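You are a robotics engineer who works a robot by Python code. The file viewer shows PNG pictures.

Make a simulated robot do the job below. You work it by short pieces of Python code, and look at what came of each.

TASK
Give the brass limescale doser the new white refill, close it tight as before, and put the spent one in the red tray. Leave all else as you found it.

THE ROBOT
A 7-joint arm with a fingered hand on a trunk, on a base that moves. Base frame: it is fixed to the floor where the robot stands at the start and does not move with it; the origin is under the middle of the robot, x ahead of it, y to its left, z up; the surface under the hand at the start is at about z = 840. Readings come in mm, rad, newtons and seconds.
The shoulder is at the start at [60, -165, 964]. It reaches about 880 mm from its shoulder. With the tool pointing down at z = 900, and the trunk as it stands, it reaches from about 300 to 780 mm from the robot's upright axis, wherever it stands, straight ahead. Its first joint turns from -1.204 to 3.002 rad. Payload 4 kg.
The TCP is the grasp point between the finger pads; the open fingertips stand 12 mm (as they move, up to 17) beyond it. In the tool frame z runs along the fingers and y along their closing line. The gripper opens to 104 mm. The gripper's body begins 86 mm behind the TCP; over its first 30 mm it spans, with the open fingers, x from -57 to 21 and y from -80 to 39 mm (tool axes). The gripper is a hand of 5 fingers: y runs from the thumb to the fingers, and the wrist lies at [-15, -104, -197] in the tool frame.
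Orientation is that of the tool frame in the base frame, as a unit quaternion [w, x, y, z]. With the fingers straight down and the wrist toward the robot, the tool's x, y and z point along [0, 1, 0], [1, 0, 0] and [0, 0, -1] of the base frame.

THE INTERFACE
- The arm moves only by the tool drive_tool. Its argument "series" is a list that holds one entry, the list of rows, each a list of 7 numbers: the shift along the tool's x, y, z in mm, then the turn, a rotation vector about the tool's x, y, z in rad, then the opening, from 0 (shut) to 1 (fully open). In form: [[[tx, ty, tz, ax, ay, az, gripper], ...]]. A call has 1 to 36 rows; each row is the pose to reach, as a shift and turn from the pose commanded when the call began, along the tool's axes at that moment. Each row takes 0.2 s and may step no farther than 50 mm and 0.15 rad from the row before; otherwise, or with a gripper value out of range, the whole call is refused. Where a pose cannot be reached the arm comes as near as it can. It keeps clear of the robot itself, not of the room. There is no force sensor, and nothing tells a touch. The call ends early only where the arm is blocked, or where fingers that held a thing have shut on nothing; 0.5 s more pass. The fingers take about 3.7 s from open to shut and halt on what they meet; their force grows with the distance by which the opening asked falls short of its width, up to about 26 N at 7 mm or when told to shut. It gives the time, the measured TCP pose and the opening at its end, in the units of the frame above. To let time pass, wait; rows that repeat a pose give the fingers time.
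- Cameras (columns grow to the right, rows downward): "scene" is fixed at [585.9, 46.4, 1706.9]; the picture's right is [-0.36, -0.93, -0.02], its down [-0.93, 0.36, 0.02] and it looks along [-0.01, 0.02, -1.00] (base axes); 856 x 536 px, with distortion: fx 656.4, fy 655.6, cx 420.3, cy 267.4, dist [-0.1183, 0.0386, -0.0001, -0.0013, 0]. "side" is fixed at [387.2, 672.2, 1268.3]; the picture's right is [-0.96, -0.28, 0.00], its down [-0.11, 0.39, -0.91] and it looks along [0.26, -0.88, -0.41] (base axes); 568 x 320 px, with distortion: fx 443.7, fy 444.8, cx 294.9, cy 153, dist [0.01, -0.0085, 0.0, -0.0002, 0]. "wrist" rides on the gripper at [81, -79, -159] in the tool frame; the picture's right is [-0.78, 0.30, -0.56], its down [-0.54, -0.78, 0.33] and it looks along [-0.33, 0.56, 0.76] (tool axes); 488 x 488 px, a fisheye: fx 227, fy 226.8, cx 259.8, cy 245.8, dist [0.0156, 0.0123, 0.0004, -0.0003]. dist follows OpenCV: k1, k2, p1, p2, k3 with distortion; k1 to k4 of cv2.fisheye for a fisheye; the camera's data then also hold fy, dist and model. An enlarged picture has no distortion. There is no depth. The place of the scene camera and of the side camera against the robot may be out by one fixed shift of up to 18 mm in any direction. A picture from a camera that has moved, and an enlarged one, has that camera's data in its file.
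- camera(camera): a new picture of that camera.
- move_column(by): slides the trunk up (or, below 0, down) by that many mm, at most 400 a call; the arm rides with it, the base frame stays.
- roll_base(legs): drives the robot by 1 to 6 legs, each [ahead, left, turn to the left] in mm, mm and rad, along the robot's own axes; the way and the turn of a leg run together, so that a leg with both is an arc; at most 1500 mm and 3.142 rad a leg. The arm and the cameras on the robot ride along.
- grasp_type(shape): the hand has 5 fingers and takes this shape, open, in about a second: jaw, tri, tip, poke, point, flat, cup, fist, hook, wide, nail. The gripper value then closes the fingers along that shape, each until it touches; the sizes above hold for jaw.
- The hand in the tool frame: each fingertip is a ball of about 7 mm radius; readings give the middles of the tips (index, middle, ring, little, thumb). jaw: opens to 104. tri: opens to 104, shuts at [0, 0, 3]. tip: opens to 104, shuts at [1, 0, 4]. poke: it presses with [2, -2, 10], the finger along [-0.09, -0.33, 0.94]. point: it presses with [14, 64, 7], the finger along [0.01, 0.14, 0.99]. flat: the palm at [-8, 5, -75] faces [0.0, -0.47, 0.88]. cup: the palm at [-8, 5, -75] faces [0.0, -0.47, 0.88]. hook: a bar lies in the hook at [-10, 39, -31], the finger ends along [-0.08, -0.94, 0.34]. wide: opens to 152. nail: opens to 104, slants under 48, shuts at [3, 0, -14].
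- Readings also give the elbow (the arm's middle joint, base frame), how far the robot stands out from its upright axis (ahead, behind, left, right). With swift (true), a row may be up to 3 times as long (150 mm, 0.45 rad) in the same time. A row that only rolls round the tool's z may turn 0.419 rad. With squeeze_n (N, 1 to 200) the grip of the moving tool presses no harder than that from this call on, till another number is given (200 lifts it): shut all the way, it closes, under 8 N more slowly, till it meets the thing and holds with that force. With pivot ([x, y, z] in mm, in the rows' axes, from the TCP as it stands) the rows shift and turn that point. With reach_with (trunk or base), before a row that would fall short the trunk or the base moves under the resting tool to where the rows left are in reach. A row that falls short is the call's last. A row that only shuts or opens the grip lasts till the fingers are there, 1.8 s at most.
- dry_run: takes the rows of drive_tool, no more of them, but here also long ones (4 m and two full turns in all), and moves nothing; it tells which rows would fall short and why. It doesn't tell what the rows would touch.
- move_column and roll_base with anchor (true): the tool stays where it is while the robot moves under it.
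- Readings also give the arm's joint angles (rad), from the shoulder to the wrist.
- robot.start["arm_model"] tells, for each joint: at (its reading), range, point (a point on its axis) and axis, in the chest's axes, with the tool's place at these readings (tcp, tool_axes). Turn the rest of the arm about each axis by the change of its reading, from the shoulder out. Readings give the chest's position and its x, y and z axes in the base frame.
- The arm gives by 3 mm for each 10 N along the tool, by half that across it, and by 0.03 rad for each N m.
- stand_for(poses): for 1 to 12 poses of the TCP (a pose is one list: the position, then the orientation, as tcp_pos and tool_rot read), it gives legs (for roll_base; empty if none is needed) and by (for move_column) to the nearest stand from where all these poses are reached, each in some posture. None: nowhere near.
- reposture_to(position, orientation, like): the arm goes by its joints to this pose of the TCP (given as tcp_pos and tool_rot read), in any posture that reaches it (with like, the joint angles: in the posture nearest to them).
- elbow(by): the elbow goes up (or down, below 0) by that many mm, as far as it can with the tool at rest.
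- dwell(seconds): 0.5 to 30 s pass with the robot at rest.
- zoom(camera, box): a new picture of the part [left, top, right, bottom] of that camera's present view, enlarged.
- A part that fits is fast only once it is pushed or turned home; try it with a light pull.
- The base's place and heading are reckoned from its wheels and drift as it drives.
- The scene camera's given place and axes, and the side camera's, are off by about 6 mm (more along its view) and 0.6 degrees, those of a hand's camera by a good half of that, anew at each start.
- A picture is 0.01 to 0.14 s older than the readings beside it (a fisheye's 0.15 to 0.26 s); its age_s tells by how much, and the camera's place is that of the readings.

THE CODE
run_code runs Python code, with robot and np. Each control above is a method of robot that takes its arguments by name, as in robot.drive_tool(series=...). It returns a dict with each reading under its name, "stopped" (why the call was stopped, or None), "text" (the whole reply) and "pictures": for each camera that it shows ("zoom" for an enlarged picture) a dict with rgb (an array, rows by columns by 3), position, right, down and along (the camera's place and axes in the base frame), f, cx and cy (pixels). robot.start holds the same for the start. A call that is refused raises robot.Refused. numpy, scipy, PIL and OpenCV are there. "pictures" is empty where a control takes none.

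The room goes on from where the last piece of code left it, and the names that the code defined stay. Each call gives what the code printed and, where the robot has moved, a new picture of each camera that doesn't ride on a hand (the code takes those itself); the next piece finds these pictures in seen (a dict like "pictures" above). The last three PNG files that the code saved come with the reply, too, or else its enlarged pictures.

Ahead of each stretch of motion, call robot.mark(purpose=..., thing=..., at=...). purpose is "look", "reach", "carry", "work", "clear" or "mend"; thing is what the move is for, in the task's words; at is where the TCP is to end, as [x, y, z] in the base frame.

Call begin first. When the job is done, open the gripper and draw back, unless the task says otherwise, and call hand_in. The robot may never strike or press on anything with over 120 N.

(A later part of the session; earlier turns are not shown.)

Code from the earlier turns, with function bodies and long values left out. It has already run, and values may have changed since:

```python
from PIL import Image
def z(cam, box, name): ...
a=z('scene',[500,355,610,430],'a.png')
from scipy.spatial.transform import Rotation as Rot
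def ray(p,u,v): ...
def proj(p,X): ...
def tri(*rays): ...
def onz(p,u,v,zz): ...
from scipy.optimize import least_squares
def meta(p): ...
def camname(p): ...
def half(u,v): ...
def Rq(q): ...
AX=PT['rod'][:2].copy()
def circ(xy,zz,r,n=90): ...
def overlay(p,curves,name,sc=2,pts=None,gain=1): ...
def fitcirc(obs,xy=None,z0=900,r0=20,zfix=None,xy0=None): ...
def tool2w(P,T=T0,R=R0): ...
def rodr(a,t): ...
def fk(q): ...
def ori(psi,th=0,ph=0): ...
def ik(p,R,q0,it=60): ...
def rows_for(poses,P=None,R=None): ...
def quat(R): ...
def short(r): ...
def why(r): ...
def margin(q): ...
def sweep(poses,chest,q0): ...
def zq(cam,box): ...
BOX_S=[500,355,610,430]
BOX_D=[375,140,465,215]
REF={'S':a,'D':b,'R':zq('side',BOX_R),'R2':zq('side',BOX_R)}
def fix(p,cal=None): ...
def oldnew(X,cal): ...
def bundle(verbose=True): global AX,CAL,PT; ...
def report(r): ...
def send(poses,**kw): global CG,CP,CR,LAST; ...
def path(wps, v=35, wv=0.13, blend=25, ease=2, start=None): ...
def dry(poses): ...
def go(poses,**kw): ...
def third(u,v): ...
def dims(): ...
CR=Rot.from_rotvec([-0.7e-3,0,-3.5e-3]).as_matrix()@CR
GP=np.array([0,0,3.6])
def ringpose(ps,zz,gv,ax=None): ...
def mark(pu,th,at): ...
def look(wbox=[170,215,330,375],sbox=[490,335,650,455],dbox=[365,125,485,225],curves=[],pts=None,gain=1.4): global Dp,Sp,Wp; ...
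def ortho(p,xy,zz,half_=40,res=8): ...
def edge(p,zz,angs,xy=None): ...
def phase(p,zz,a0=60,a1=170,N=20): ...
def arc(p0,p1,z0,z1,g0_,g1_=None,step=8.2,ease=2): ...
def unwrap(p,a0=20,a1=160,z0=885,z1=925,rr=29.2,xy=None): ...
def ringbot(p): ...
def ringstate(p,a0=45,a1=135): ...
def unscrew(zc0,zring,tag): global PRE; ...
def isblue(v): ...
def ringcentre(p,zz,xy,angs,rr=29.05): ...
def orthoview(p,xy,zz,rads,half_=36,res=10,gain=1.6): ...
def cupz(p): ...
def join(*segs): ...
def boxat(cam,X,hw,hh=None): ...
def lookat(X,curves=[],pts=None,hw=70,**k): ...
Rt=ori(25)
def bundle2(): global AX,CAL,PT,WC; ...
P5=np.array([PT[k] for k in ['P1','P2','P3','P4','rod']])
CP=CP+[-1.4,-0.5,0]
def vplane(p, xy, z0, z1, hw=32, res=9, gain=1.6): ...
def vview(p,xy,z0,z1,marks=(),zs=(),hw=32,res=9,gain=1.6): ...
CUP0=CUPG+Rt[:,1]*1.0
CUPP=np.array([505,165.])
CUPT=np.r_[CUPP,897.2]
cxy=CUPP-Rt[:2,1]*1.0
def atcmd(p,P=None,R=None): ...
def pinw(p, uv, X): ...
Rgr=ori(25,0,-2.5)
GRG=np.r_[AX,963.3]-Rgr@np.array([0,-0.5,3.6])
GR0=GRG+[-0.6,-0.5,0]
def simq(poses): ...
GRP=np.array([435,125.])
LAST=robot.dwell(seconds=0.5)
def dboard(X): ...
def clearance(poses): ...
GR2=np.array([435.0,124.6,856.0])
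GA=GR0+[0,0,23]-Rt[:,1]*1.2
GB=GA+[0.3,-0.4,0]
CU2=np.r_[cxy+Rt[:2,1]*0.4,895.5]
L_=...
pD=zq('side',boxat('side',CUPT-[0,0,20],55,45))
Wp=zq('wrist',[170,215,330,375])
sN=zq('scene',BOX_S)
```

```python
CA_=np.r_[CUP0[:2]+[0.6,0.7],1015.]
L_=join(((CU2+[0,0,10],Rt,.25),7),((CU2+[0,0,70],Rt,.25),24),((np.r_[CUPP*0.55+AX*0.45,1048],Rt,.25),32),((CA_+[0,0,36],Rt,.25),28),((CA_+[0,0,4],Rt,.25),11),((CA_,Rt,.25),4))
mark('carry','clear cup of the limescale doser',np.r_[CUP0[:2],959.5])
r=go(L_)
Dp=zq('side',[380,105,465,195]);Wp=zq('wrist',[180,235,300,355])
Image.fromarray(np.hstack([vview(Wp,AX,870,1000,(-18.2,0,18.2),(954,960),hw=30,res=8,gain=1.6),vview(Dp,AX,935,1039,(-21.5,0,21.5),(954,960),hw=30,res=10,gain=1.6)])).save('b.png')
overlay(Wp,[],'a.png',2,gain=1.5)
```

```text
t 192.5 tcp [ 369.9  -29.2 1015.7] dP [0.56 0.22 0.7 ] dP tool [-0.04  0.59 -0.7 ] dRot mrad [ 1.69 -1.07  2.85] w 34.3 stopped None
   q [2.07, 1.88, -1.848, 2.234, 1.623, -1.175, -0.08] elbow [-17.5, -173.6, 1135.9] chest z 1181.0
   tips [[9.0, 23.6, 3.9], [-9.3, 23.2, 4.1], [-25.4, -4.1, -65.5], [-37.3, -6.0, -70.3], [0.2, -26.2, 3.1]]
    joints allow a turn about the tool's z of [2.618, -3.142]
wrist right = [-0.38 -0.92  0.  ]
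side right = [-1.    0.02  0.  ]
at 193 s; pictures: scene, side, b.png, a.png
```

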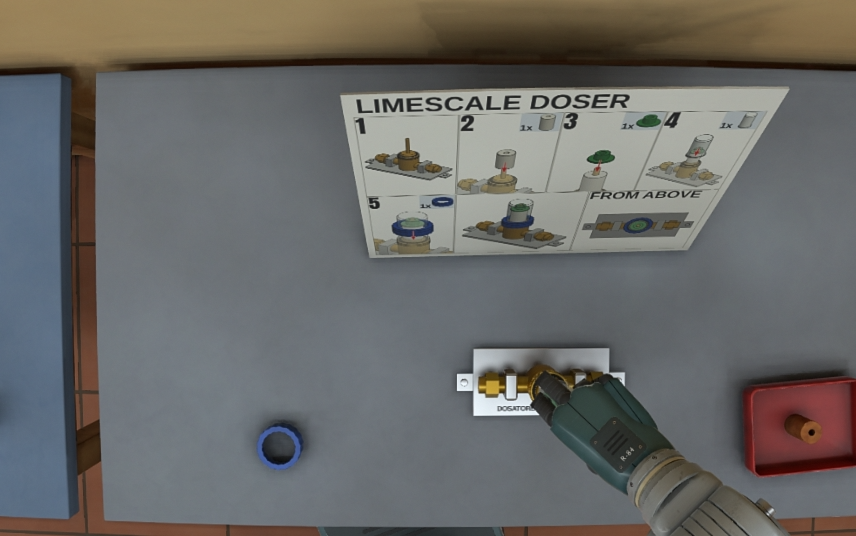

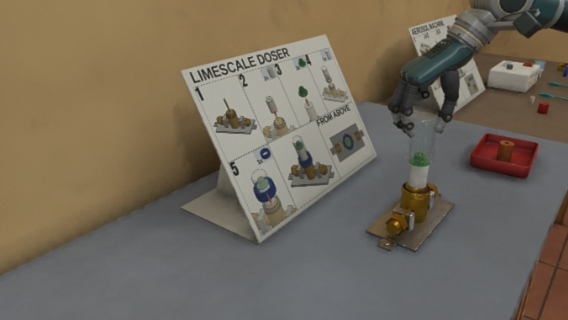

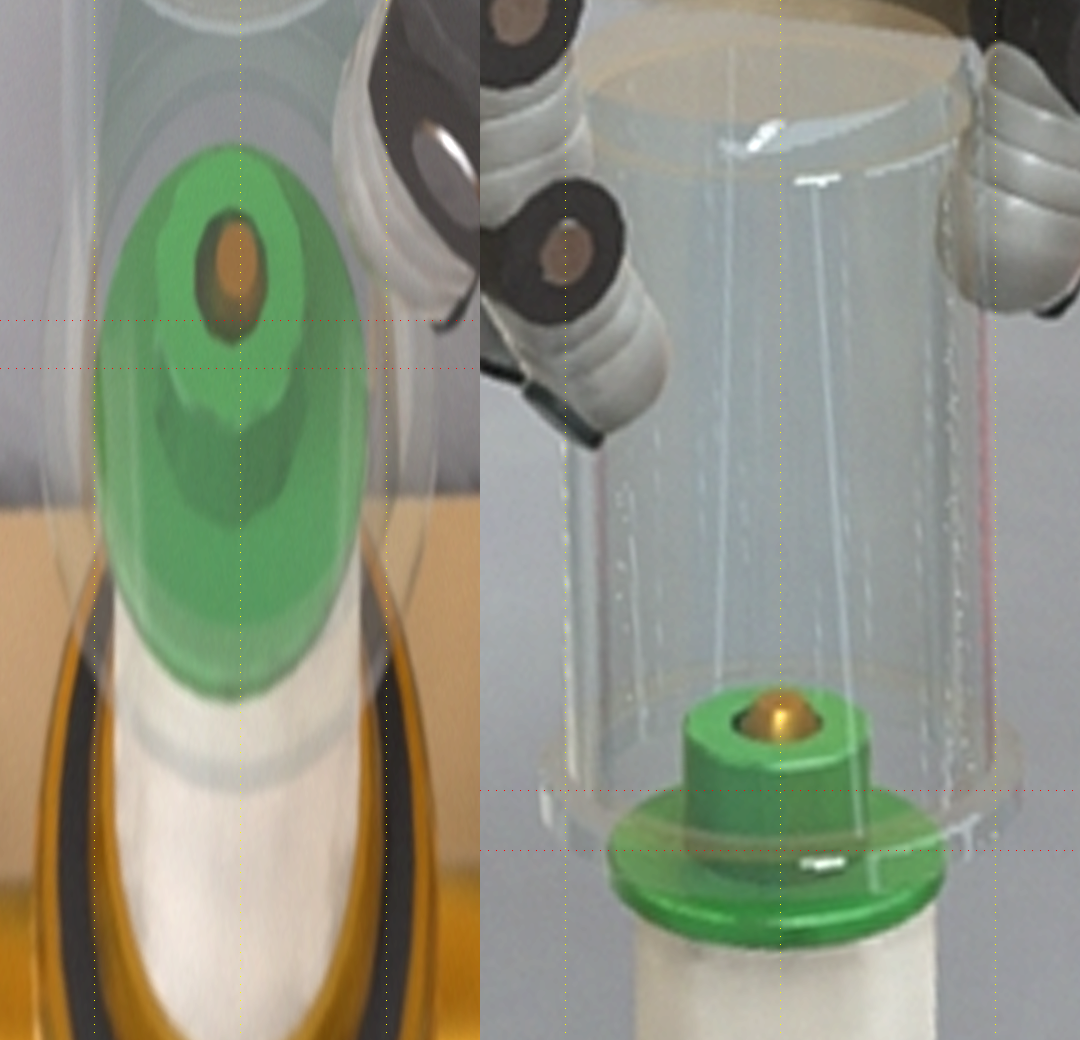

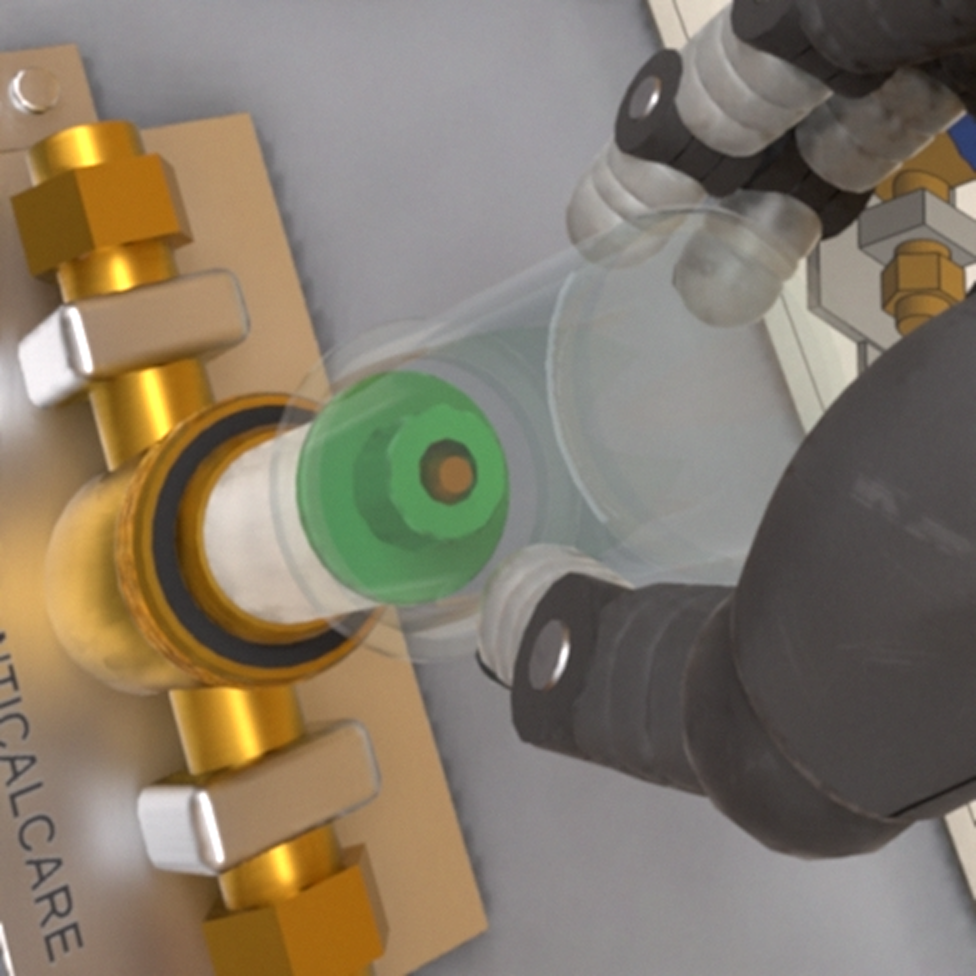

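```python
CB_=CA_+[0.4,0.5,0]
r=go(join(((CB_-[0,0,2],Rt,.25),3),((CB_-[0,0,12],Rt,.25),3.5),((CA_+[0,0,-46],Rt,.25),7)))
Dp=zq('side',[380,130,465,210]);Wp=zq('wrist',[180,235,300,355])
Image.fromarray(np.hstack([vview(Wp,AX,840,970,(-18.2,0,18.2),(910,),hw=30,res=8,gain=1.6),vview(Dp,AX,885,989,(-21.5,0,21.5),(910,),hw=30,res=10,gain=1.6)])).save('b.png')
```

```text
t 195.0 tcp [370.4 -28.7 968.8] dP [ 1.06  0.72 -0.2 ] dP tool [0.2  1.26 0.2 ] dRot mrad [ 1.69 -1.07  2.85] w 34.8 stopped None
   q [2.033, 1.904, -1.976, 2.239, 1.538, -1.047, -0.105] elbow [-24.3, -172.6, 1130.0] chest z 1181.3
   tips [[9.0, 23.6, 3.9], [-9.3, 23.2, 4.1], [-25.4, -4.1, -65.5], [-37.3, -6.0, -70.3], [1.4, -26.9, 3.2]]
    joints allow a turn about the tool's z of [2.443, -3.316]
wrist right = [-0.39 -0.92  0.  ]
side right = [-1.    0.02  0.  ]
at 195 s; pictures: scene, side, b.png
```

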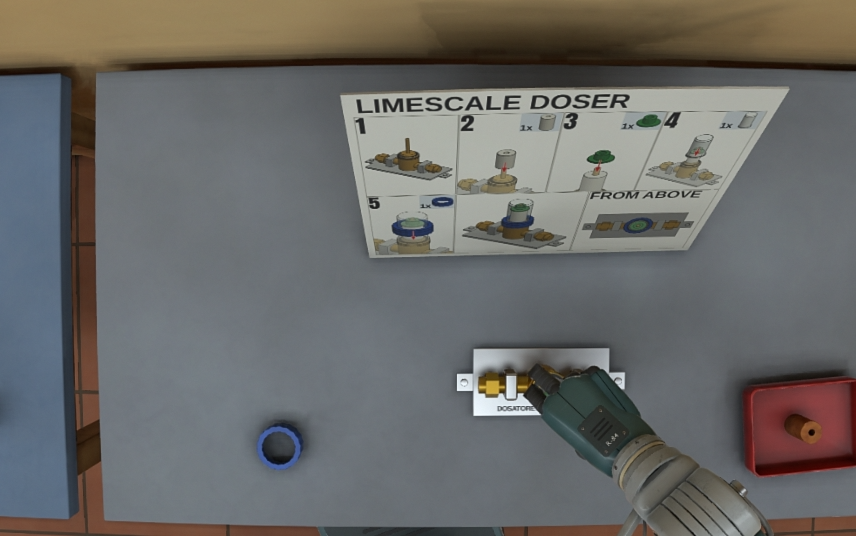

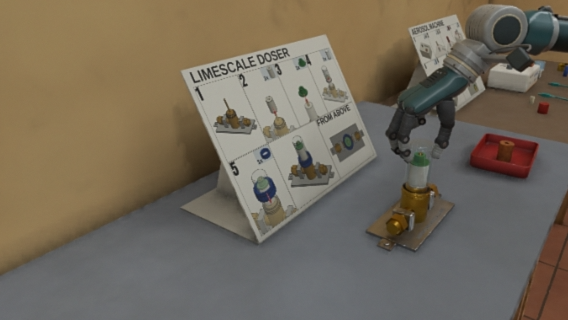

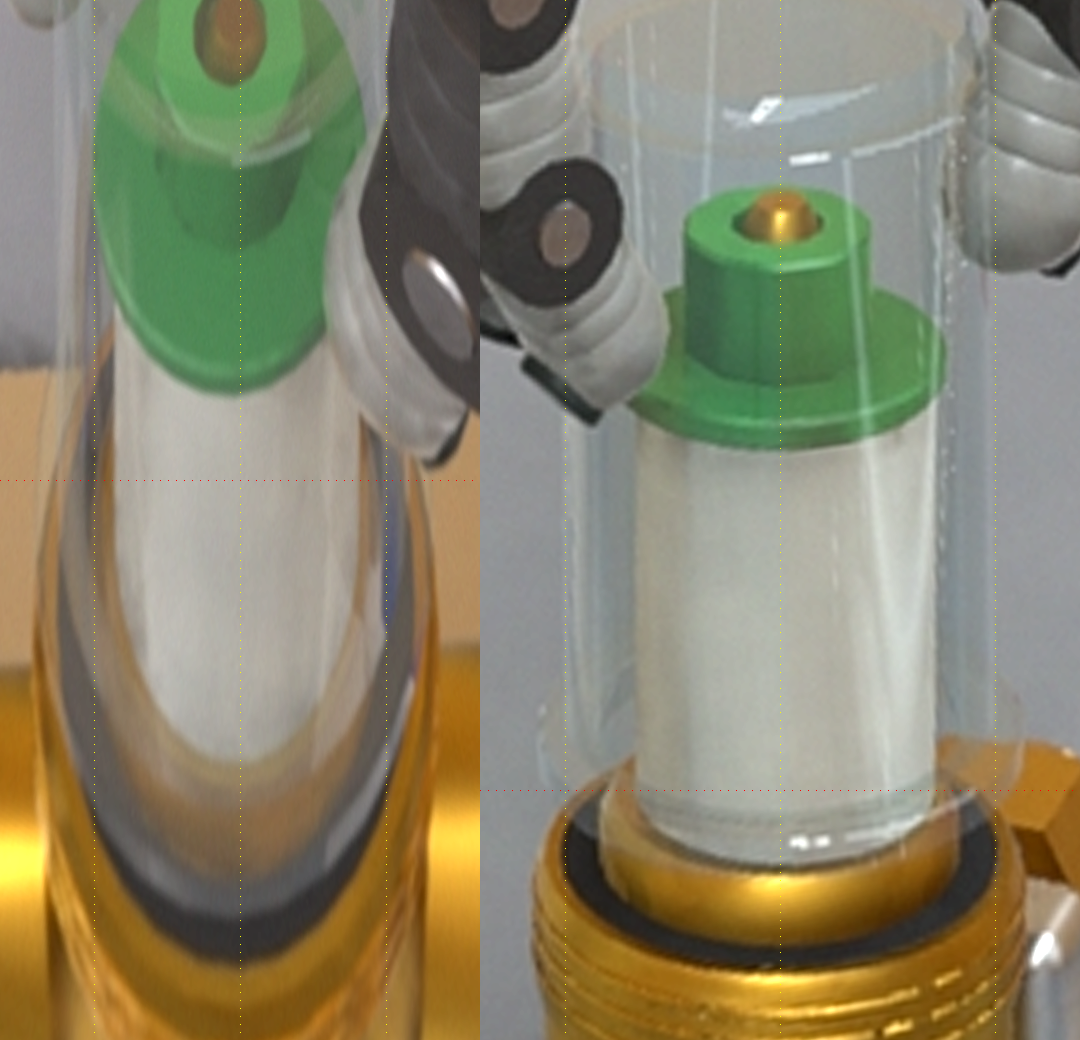

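```python
CC_=np.r_[CA_[:2]+[-0.2,-0.25],958.3]
r=go(join(((CC_,Rt,.25),3)))
Dp=zq('side',BOX_D);Wp=zq('wrist',[180,235,300,355])
Image.fromarray(np.hstack([vview(x,AX,885,995,(-21.5,0,21.5),(985.5,892.5)) for x in (REF['cupD2'],Dp)])).save('a.png')
sR=zq('scene',[240,420,320,472])
print('ring',fitcirc([(sR,[(427,67),(408,508),(197,312),(636,262),(229,163),(607,410),(570,123),(266,451)])],zfix=859.9,xy0=[420,315]))
```

```text
t 196.5 tcp [368.2 -29.4 959.6] dP [-0.94  0.27  1.3 ] dP tool [ 0.64 -0.74 -1.3 ] dRot mrad [ 0.61 -2.76  2.85] w 35.7 stopped None
   q [2.018, 1.909, -1.997, 2.236, 1.522, -1.014, -0.115] elbow [-29.1, -173.5, 1132.4] chest z 1181.3
   tips [[9.4, 22.0, 4.2], [-8.4, 23.0, 3.5], [-25.4, -4.1, -65.5], [-37.3, -6.0, -70.3], [1.6, -28.0, 3.5]]
    joints allow a turn about the tool's z of [2.443, -3.316]
side right = [-1.    0.02  0.  ]
side right = [-1.    0.02  0.  ]
ring (array([900.  ,  29.47, 414.69, 321.62]), array([-0.27, -0.2 , -0.17, -0.35,  0.24,  0.31,  0.31,  0.13]))
at 197 s; pictures: scene, side, a.png
```

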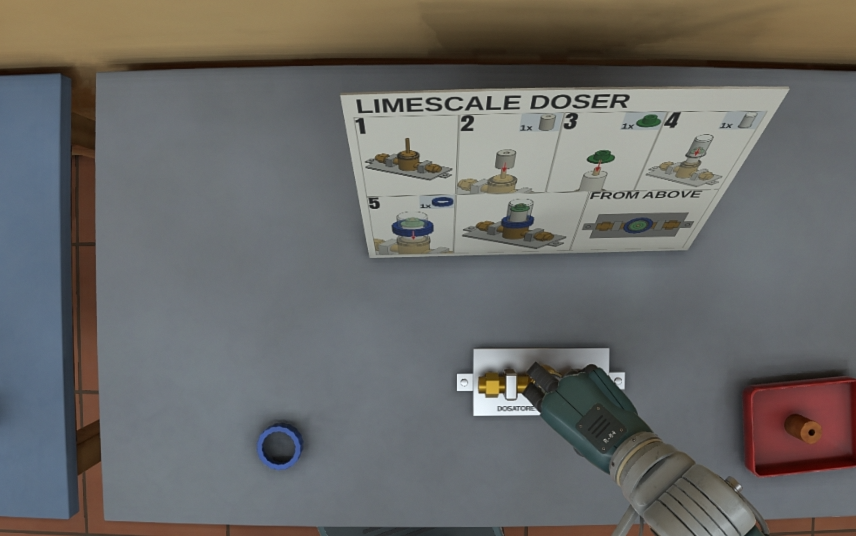

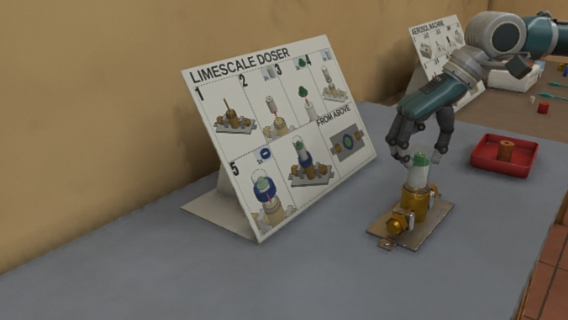

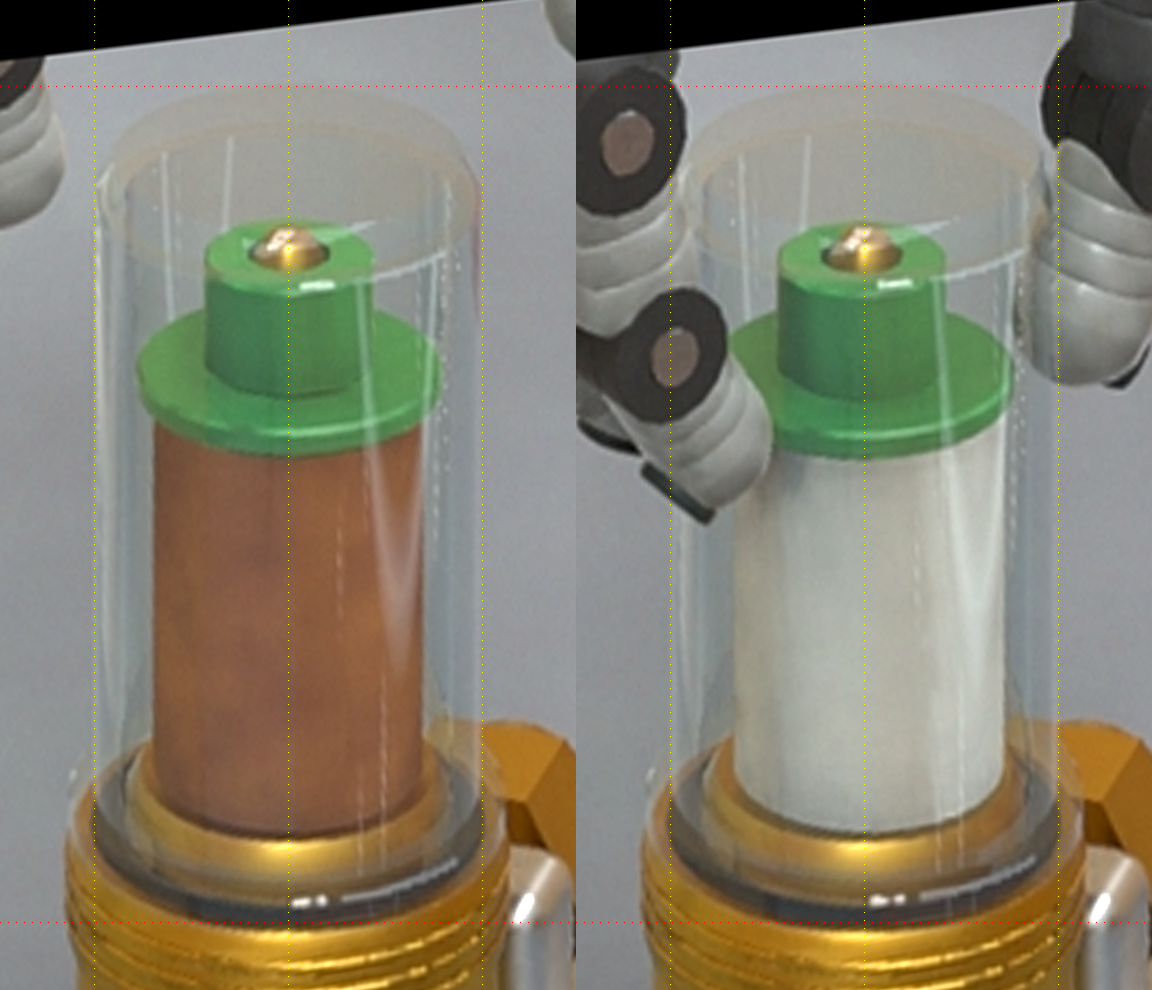

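```python
RXY=np.array([414.7,321.6])
vx=np.array([onz(fix(sR),*uv,859.9)[:2]-RXY for uv in [(427,67),(408,508),(197,312),(636,262),(229,163),(607,410),(570,123),(266,451)]]);print('ridge angles mod 20',np.degrees(np.arctan2(vx[:,1],vx[:,0]))%20)
for ps in (50,60,70,80,90):
    Rk=ori(ps,26);RG=np.r_[RXY,853.2]-Rk@GP
    L_=join(((CP+[0,0,26],Rt,.62),10),((CP+[0,0,58],Rt,.64),20),(([405,170,1000],ori((ps*2+25)/3,18),.74),34),((RG+[0,0,65],Rk,.76),32),((RG+[0,0,22],Rk,.76),16),((RG+[0,0,18],Rk,.76),4))
    C_,Q=clearance(L_+[(RG,Rk,0)]);r=robot.dry_run(series=[rows_for(L_+[(RG,Rk,0),(RG+[0,0,100],Rk,0),(np.r_[AX,1010],Rk,0),(np.r_[AX,918],Rk,0)])])
    print(ps,len(L_),short(r),why(r),C_[8:].min(0),Q[-1],Q[:,5].max(),np.abs(np.diff(Q,axis=0)).max())
```

```text
ridge angles mod 20 [15.66 15.79 15.06 15.21 15.02 15.52 15.53 15.74]
50 22 []  [183.27  72.97] [ 1.59  0.79 -2.1   1.97  1.77 -0.36  0.17] -0.35929527253853233 0.09672126338994569
60 22 []  [164.2   71.35] [ 1.55  0.77 -2.03  1.88  2.06 -0.5  -0.24] -0.49963142632429214 0.10218799852686877
70 22 []  [148.29  69.84] [ 1.53  0.72 -1.99  1.78  2.22 -0.64 -0.5 ] -0.6443561269409382 0.10855466916375178
80 22 []  [137.15  68.45] [ 1.52  0.65 -1.98  1.69  2.32 -0.79 -0.69] -0.7874135281403871 0.11552456078638085
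90 22 []  [132.15  65.73] [ 1.52  0.58 -1.97  1.6   2.38 -0.93 -0.85] -0.9267604569687873 0.12032349744388249
at 197 s; pictures: scene, side
```

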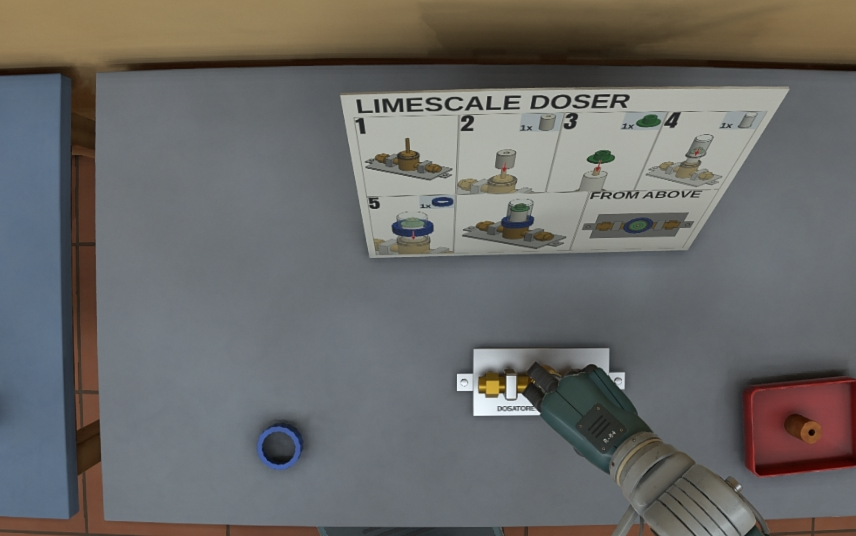

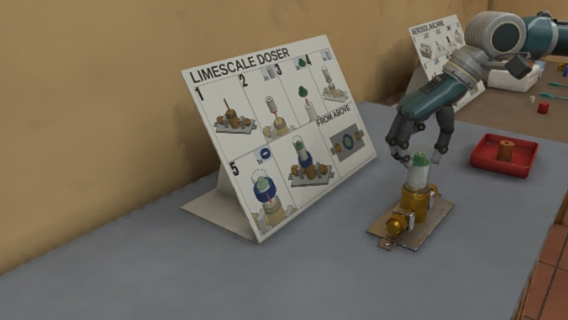

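```python
mark('clear','clear cup of the limescale doser',np.r_[AX,1015])
r=go([(CP,CR,0.62)])
PS=85.4;Rk=ori(PS,26);RG=np.r_[RXY,852.9]-Rk@GP
L_=join(((CP+[0,0,26],Rt,.62),10),((CP+[0,0,58],Rt,.64),20),(([405,170,1000],ori((PS*2+25)/3,18),.74),34),((RG+[0,0,65],Rk,.76),32),((RG+[0,0,24],Rk,.76),16),((RG+[0,0,20],Rk,.76),4))
mark('reach','blue ring of the limescale doser',RG)
r=go(L_)
Wp=zq('wrist',[170,215,330,375]);overlay(Wp,[circ(RXY,859.9,29.5)],'a.png',2,gain=1.3)
REF['cupS']=zq('scene',BOX_S)
Image.fromarray(np.hstack([orthoview(a,AX,976,[21.3],half_=30,gain=1.2),orthoview(REF['cupS'],AX,976,[21.3],half_=30,gain=1.2)])).save('b.png')
Sp=zq('scene',boxat('scene',RG,70));overlay(Sp,[],'c.png',1,gain=1.3,pts=tool2w(LAST['fingertips'],CP,CR))
```

```text
t 198.2 tcp [368.1 -29.4 959.1] dP [-1.04  0.27  0.8 ] dP tool [ 0.68 -0.83 -0.8 ] dRot mrad [ 1.69 -1.07  2.85] w 63.7 stopped None
   q [2.016, 1.909, -1.997, 2.236, 1.52, -1.012, -0.113] elbow [-29.1, -173.5, 1132.4] chest z 1181.3
   tips [[9.0, 38.8, 4.0], [-9.3, 39.0, 4.4], [-24.8, -5.2, -55.7], [-35.8, -8.5, -62.4], [1.1, -41.2, 3.2]]
    joints allow a turn about the tool's z of [2.443, -3.316]
t 202.9 tcp [416.3 322.  876.3] dP [0.03 0.53 0.16] dP tool [ 0.09  0.53 -0.14] dRot mrad [0.63 4.59 2.16] w 78.3 stopped None
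   q [1.581, 0.628, -1.97, 1.689, 2.372, -0.88, -0.744] elbow [344.2, -36.0, 1173.7] chest z 1175.7
   tips [[9.0, 45.8, 3.9], [-8.5, 45.8, 3.3], [-25.1, -6.7, -55.5], [-35.8, -8.5, -62.4], [-0.3, -48.0, 2.8]]
    joints allow a turn about the tool's z of [0.873, -2.443]
at 203 s; pictures: scene, side, a.png, b.png, c.png
```

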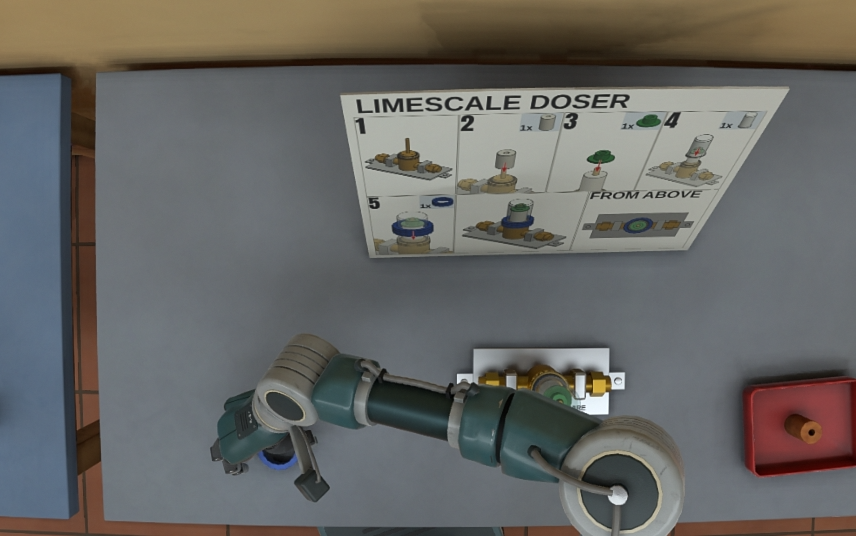

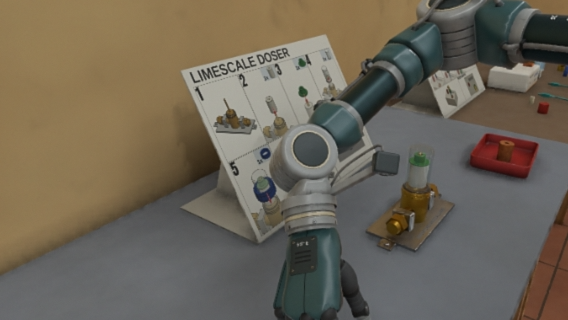

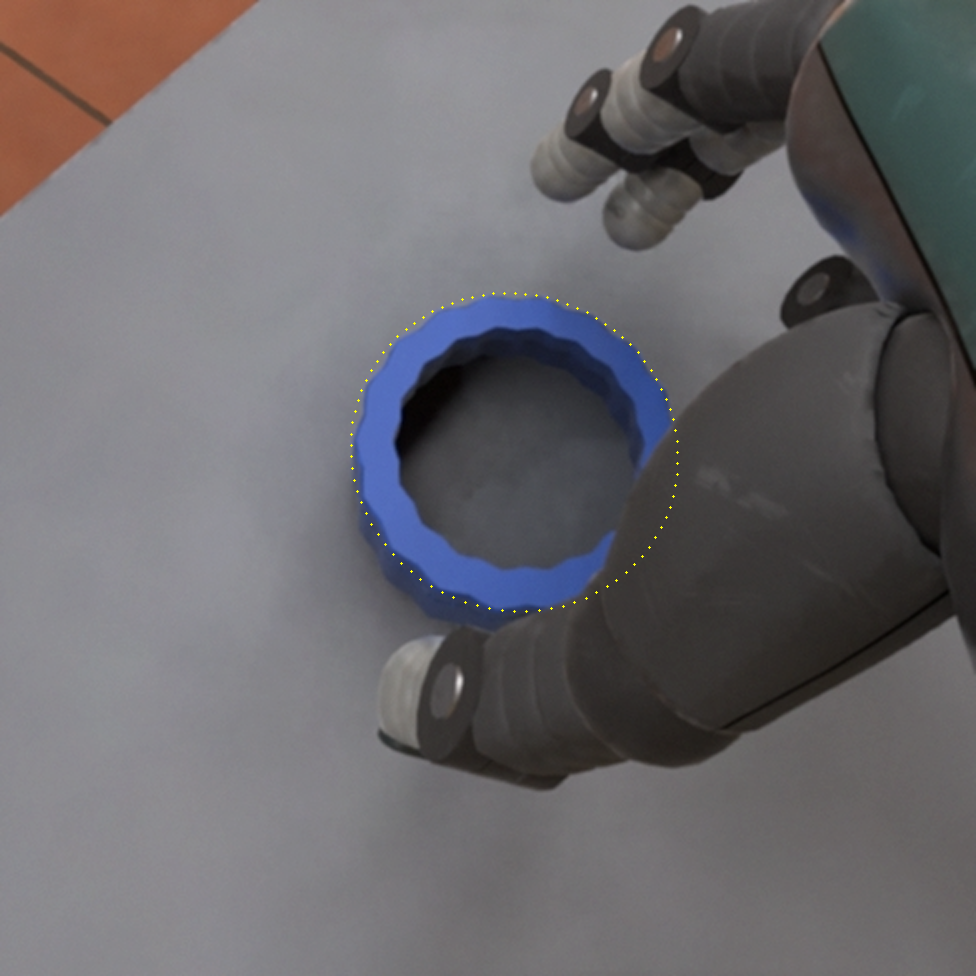

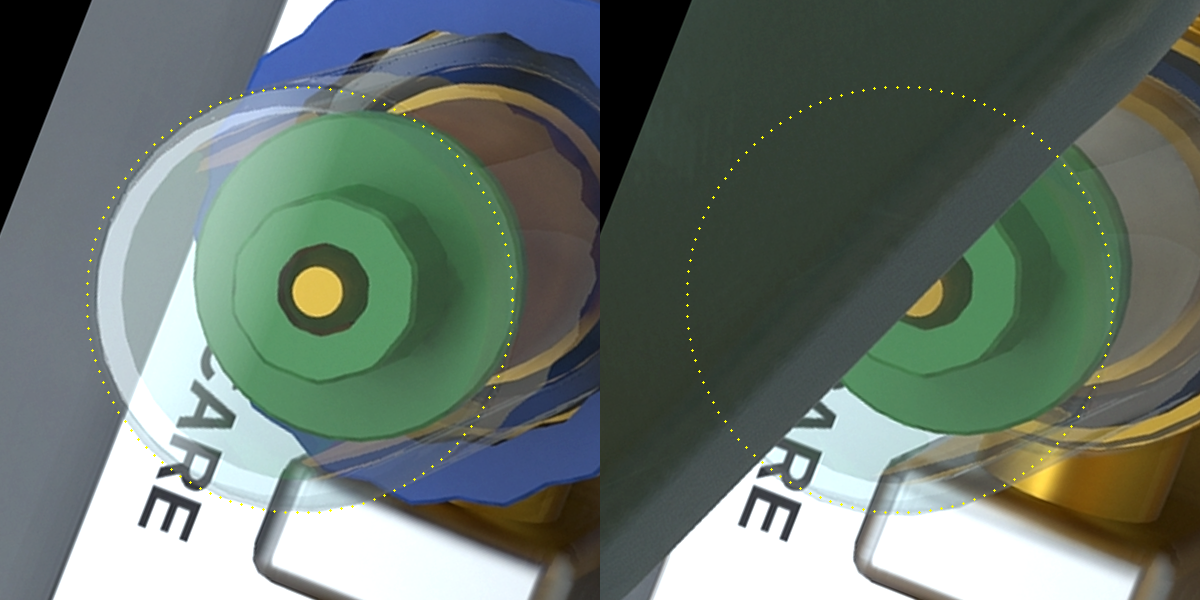

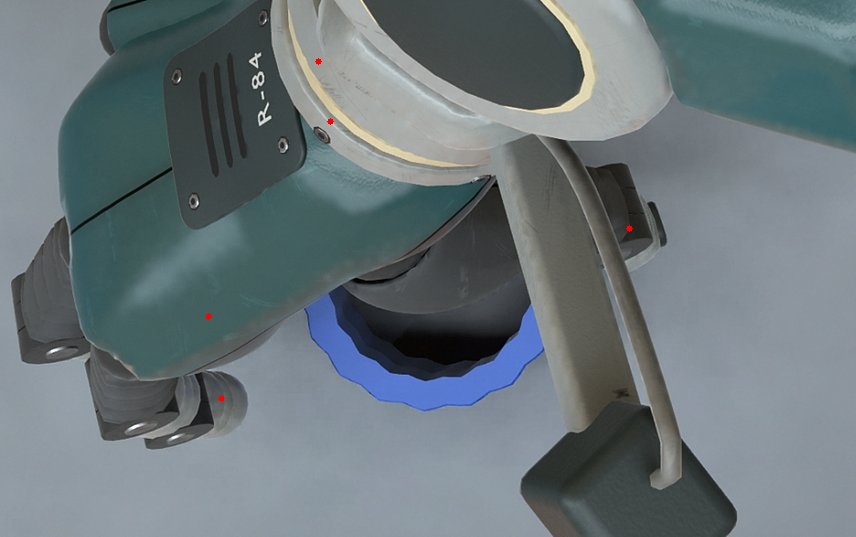

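```python
RG=RG+[0,0.3,0]
r=go(join(((RG,Rk,.72),6))+[(RG,Rk,0.3)],squeeze_n=14)
Wp=zq('wrist',[170,215,330,375]);overlay(Wp,[circ(RXY,859.9,29.5),circ(RXY,840.4,29.5)],'a.png',2,gain=1.3);REF['ringW']=Wp
```

```text
t 205.7 tcp [416.3 323.9 856.4] dP [0.03 2.13 0.26] dP tool [ 0.25  2.12 -0.17] dRot mrad [0.63 4.59 2.16] w 49.4 stopped None
   q [1.536, 0.618, -1.969, 1.662, 2.354, -0.866, -0.766] elbow [347.2, -32.8, 1156.7] chest z 1175.7
   tips [[9.1, 31.2, 3.6], [-9.1, 32.4, 4.0], [-25.8, -7.3, -60.4], [-35.8, -7.4, -65.9], [0.0, -33.7, 2.6]]
    joints allow a turn about the tool's z of [0.698, -2.443]
at 206 s; pictures: scene, side, a.png
```

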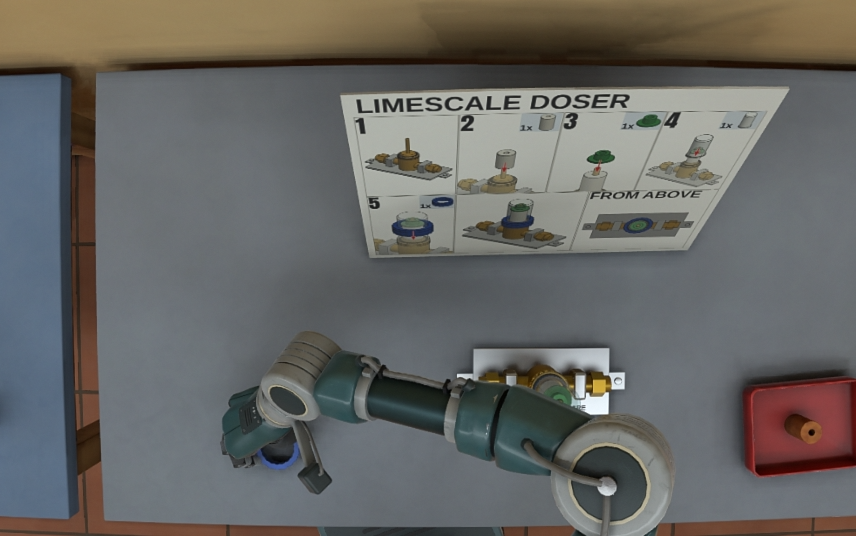

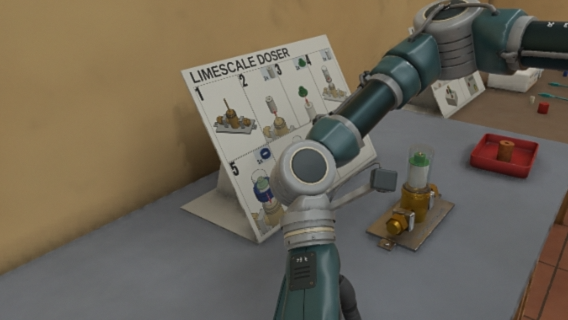

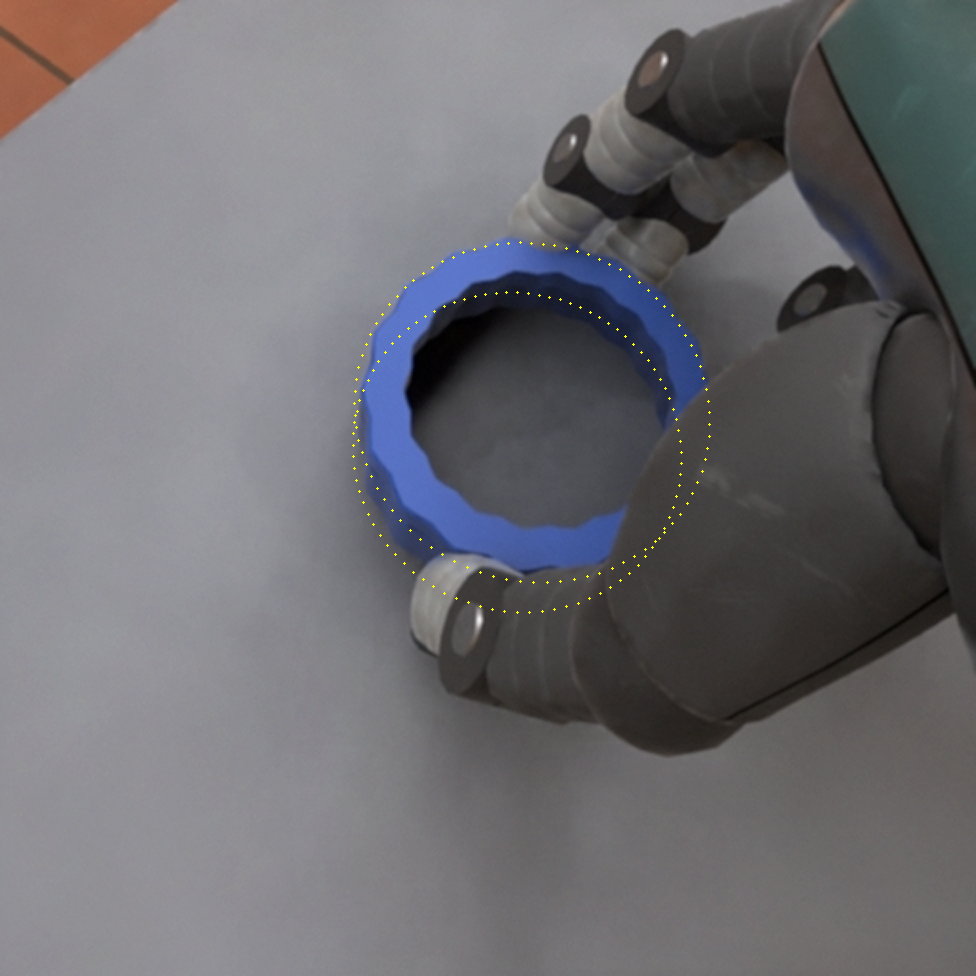

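```python
RA=np.r_[AX,994.5]-Rk@GP
L_=join(((RG+[0,0,10],Rk,.3),7),((RG+[0,0,60],Rk,.3),22),(([390,120,1020],Rk,.3),34),((RA+[0,0,26],Rk,.3),30),((RA+[0,0,4],Rk,.3),11),((RA,Rk,.3),3))
C_,Q=clearance(L_);print(len(L_),C_.min(0),Q[-1])
mark('carry','blue ring of the limescale doser',np.r_[AX,915.5]-Rk@GP)
r=go(L_)
Dp=zq('side',[380,110,465,180]);Wp=zq('wrist',[195,235,310,350]);Sp=zq('scene',[510,365,620,445])
overlay(Wp,[circ(AX,1001.5,29.5),circ(AX,976,21.3)],'a.png',2,gain=1.3,pts=P5)
Image.fromarray(np.hstack([orthoview(Sp,AX,1001.5,[29.5,22.3],half_=40,gain=1.3),vview(Dp,AX,945,1025,(-29.5,-21.3,0,21.3,29.5),(982,1001.5),hw=40,res=10,gain=1.5)])).save('b.png')
```

```text
21 [130.42   2.18] [ 1.87  1.36 -1.95  1.55  2.37 -1.7  -1.16]
t 210.4 tcp [370.6 -29.8 997.9] dP [1.19 0.86 0.16] dP tool [-0.93  0.96 -0.64] dRot mrad [0.63 4.59 2.16] w 49.2 stopped None
   q [1.854, 1.36, -1.927, 1.566, 2.37, -1.703, -1.138] elbow [139.4, -175.2, 1194.0] chest z 1175.8
   tips [[8.1, 31.9, 4.2], [-8.7, 31.2, 4.1], [-24.5, -4.8, -64.8], [-36.7, -6.1, -71.0], [0.0, -33.7, 2.6]]
    joints allow a turn about the tool's z of [3.665, -1.047]
side right = [-1.    0.02  0.  ]
at 210 s; pictures: scene, side, a.png, b.png
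```

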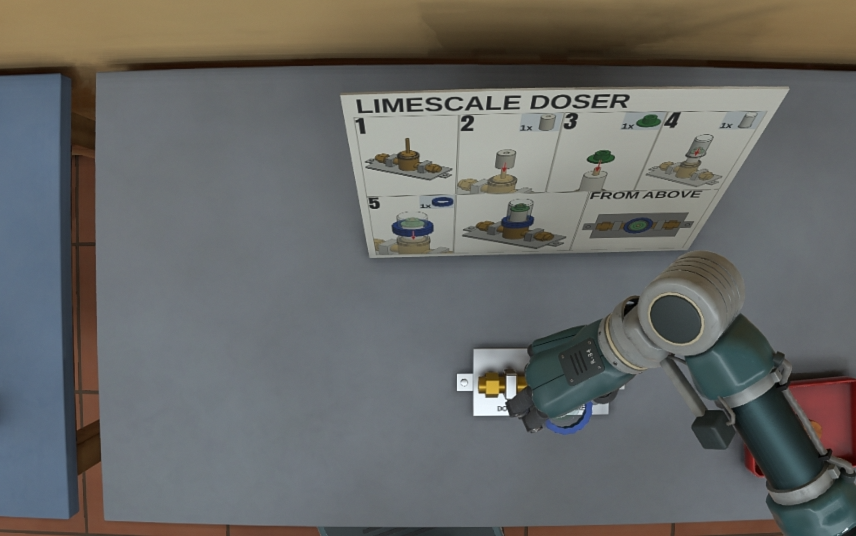

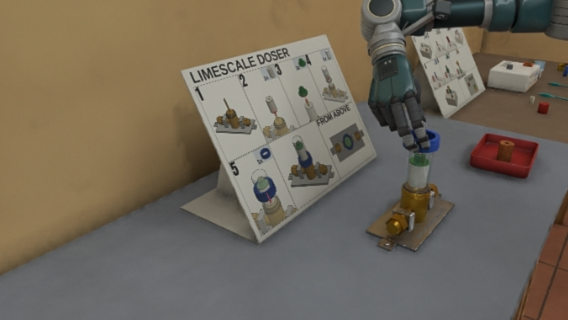

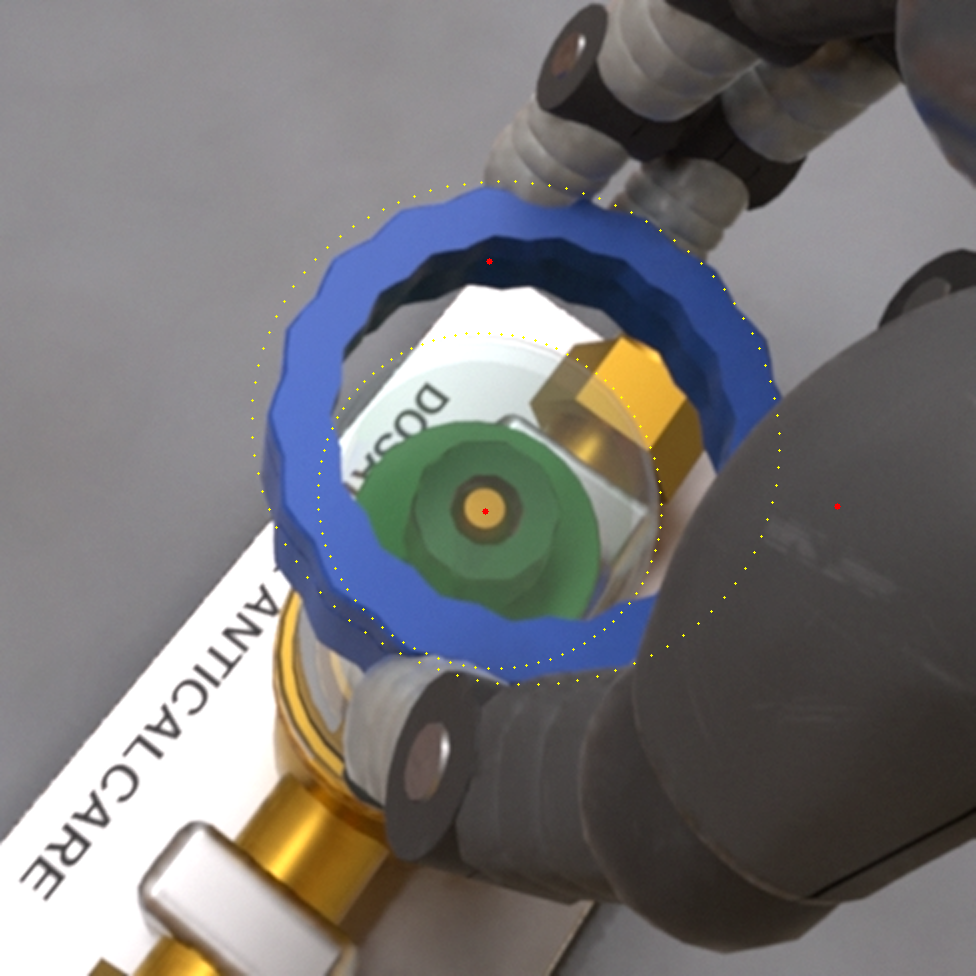

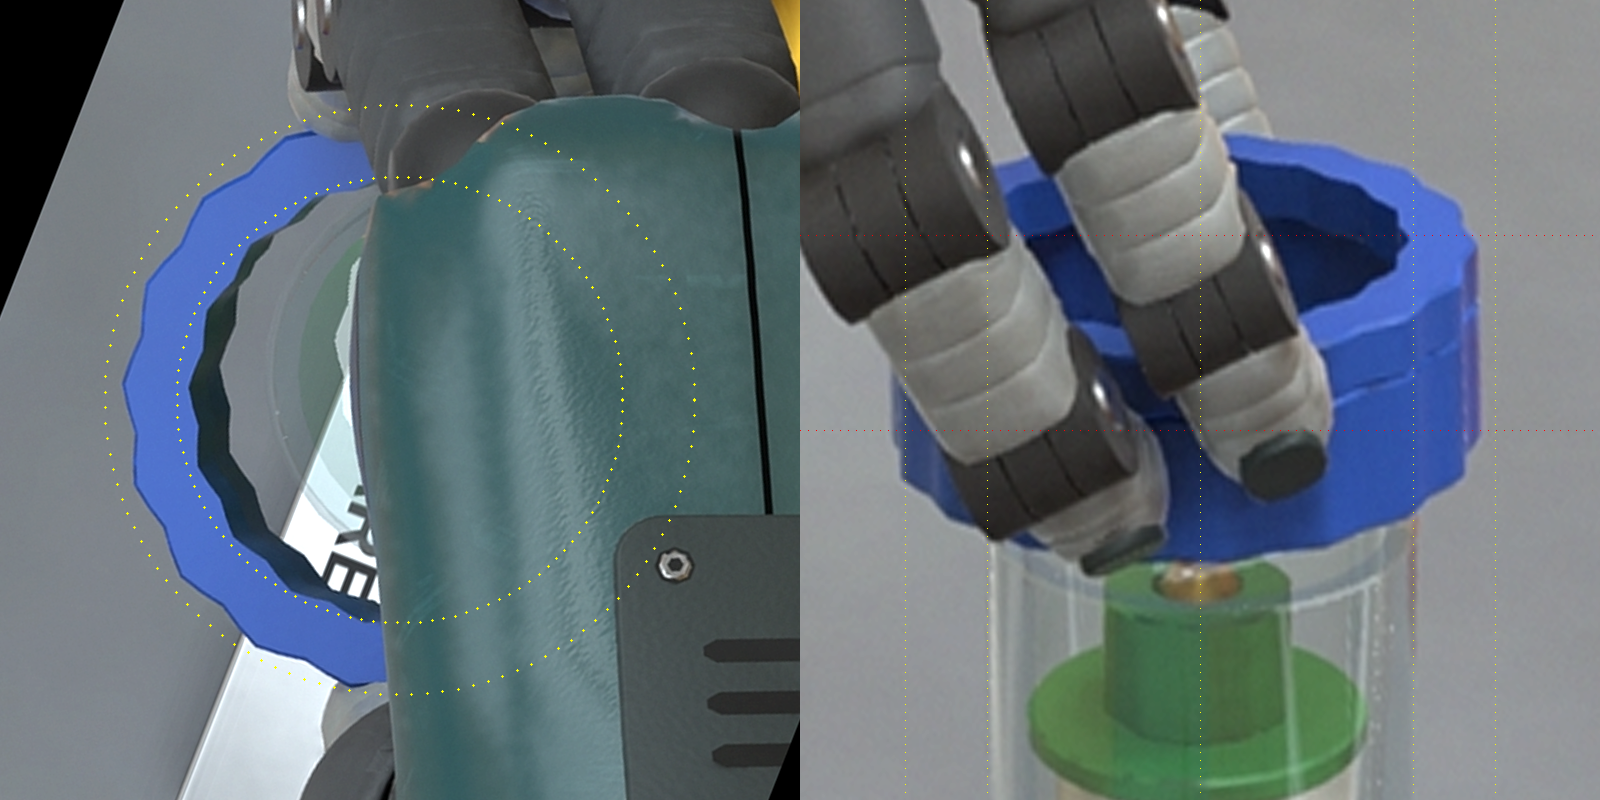

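```python
def o2px(p,xy,zz,half_,res,pts):
    n=2*half_*res;return proj(fix(p),[[xy[0]+(u-n/2+.5)/res,xy[1]-(v-n/2+.5)/res,zz] for u,v in pts])
def v2px(p,xy,z1,hw,res,pts):
    q=fix(p);d=np.r_[xy-q['position'][:2],0];d/=np.linalg.norm(d);u_=np.cross(d,[0,0,1])
    return proj(q,[np.r_[xy,z1-v/res]+u_*(u/res-hw) for u,v in pts])
Wq=pinw(Wp,half(484,507),PT['rod'])
ob=[(Sp,o2px(Sp,AX,1001.5,40,10,[(123,384),(146,283),(203,200),(285,139),(135,484),(180,577),(254,647),(348,686)]),0),
(Wq,[half(*x) for x in [(492,187),(402,211),(330,261),(286,331),(269,414),(279,501),(318,580),(766,349),(526,685)]],0),
(Dp,v2px(Dp,AX,1025,40,10,[(1238-800,134),(1335-800,143),(1414-800,170),(1462-800,206),(1478-800,248)]),0),
(Dp,v2px(Dp,AX,1025,40,10,[(1464-800,481),(1408-800,520),(1322-800,549),(1218-800,563),(902-800,477),(946-800,517)]),19.3)]
def res(x):
    n=np.array([x[3],x[4],1.]);n/=np.linalg.norm(n);out=[]
    for p,pts,dz in ob:
        c_=x[:3]-n*dz
        for uv in pts:
            o,d=ray(fix(p),*uv);X=o+d*((c_-o)@n)/(d@n);out.append((np.linalg.norm(X-c_)-x[5])*(0.5 if p is Dp else 1))
    return out
s=least_squares(res,[*AX,1001,0,0,29.4]);print(s.x[:2]-AX,s.x[2],np.degrees(s.x[3:5]),s.x[5],np.array(s.fun))
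```

```text
[ 1.71 -0.21] 1000.6589748866189 [1.1  0.65] 29.46380832311292 [ 0.02  0.16 -0.02 -0.08 -0.06  0.07  0.08 -0.08  0.07 -0.09  0.01 -0.21 -0.31  0.04  0.38  0.08 -0.21 -0.19  0.26  0.08 -0.06  0.    0.13  0.11
  0.05 -0.07 -0.02  0.01]
at 210 s; pictures: none, as the robot has not moved
```

```python
ctop=s.x[:3].copy();nn=np.array([s.x[3],s.x[4],1.])
Rc=Rot.from_rotvec(0.7*np.cross(nn,[0,0,1])).as_matrix()
Rk2=Rc@Rk;TOPT=Rk.T@(ctop-CP)
def held(ztop,dps=0,dxy=(-0.1,-0.1),gv=.3):
    R=Rot.from_euler('z',dps,degrees=True).as_matrix()@Rk2
    return (np.r_[AX+dxy,ztop]-R@TOPT,R,gv)
r=go(join((held(996),4),(held(987),5),(held(968),3.5)))
Dp=zq('side',[380,125,465,200]);Wp=zq('wrist',[195,235,310,350]);Sp=zq('scene',[510,360,620,440])
overlay(Wp,[],'a.png',2,gain=1.3,pts=P5)
Image.fromarray(np.hstack([orthoview(Sp,AX,968,[29.5,22.3],half_=45,res=9,gain=1.3),vview(Dp,AX,900,990,(-29.5,-21.3,0,21.3,29.5),(948.6,968),hw=40,res=9,gain=1.5)])).save('b.png')
```

```text
t 213.1 tcp [368.1 -31.2 963.8] dP [ 0.46 -0.67 -1.28] dP tool [-1.   -0.64  0.93] dRot mrad [-3.67 -0.56  3.17] w 49.2 stopped None
   q [1.787, 1.372, -1.937, 1.578, 2.347, -1.632, -1.199] elbow [143.0, -174.5, 1185.3] chest z 1175.8
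   tips [[8.1, 31.9, 4.2], [-8.7, 31.2, 4.1], [-24.5, -4.8, -64.8], [-36.7, -6.1, -71.0], [0.0, -33.7, 2.6]]
    joints allow a turn about the tool's z of [4.014, -1.222]
side right = [-1.    0.02  0.  ]
at 213 s; pictures: scene, side, a.png, b.png
```

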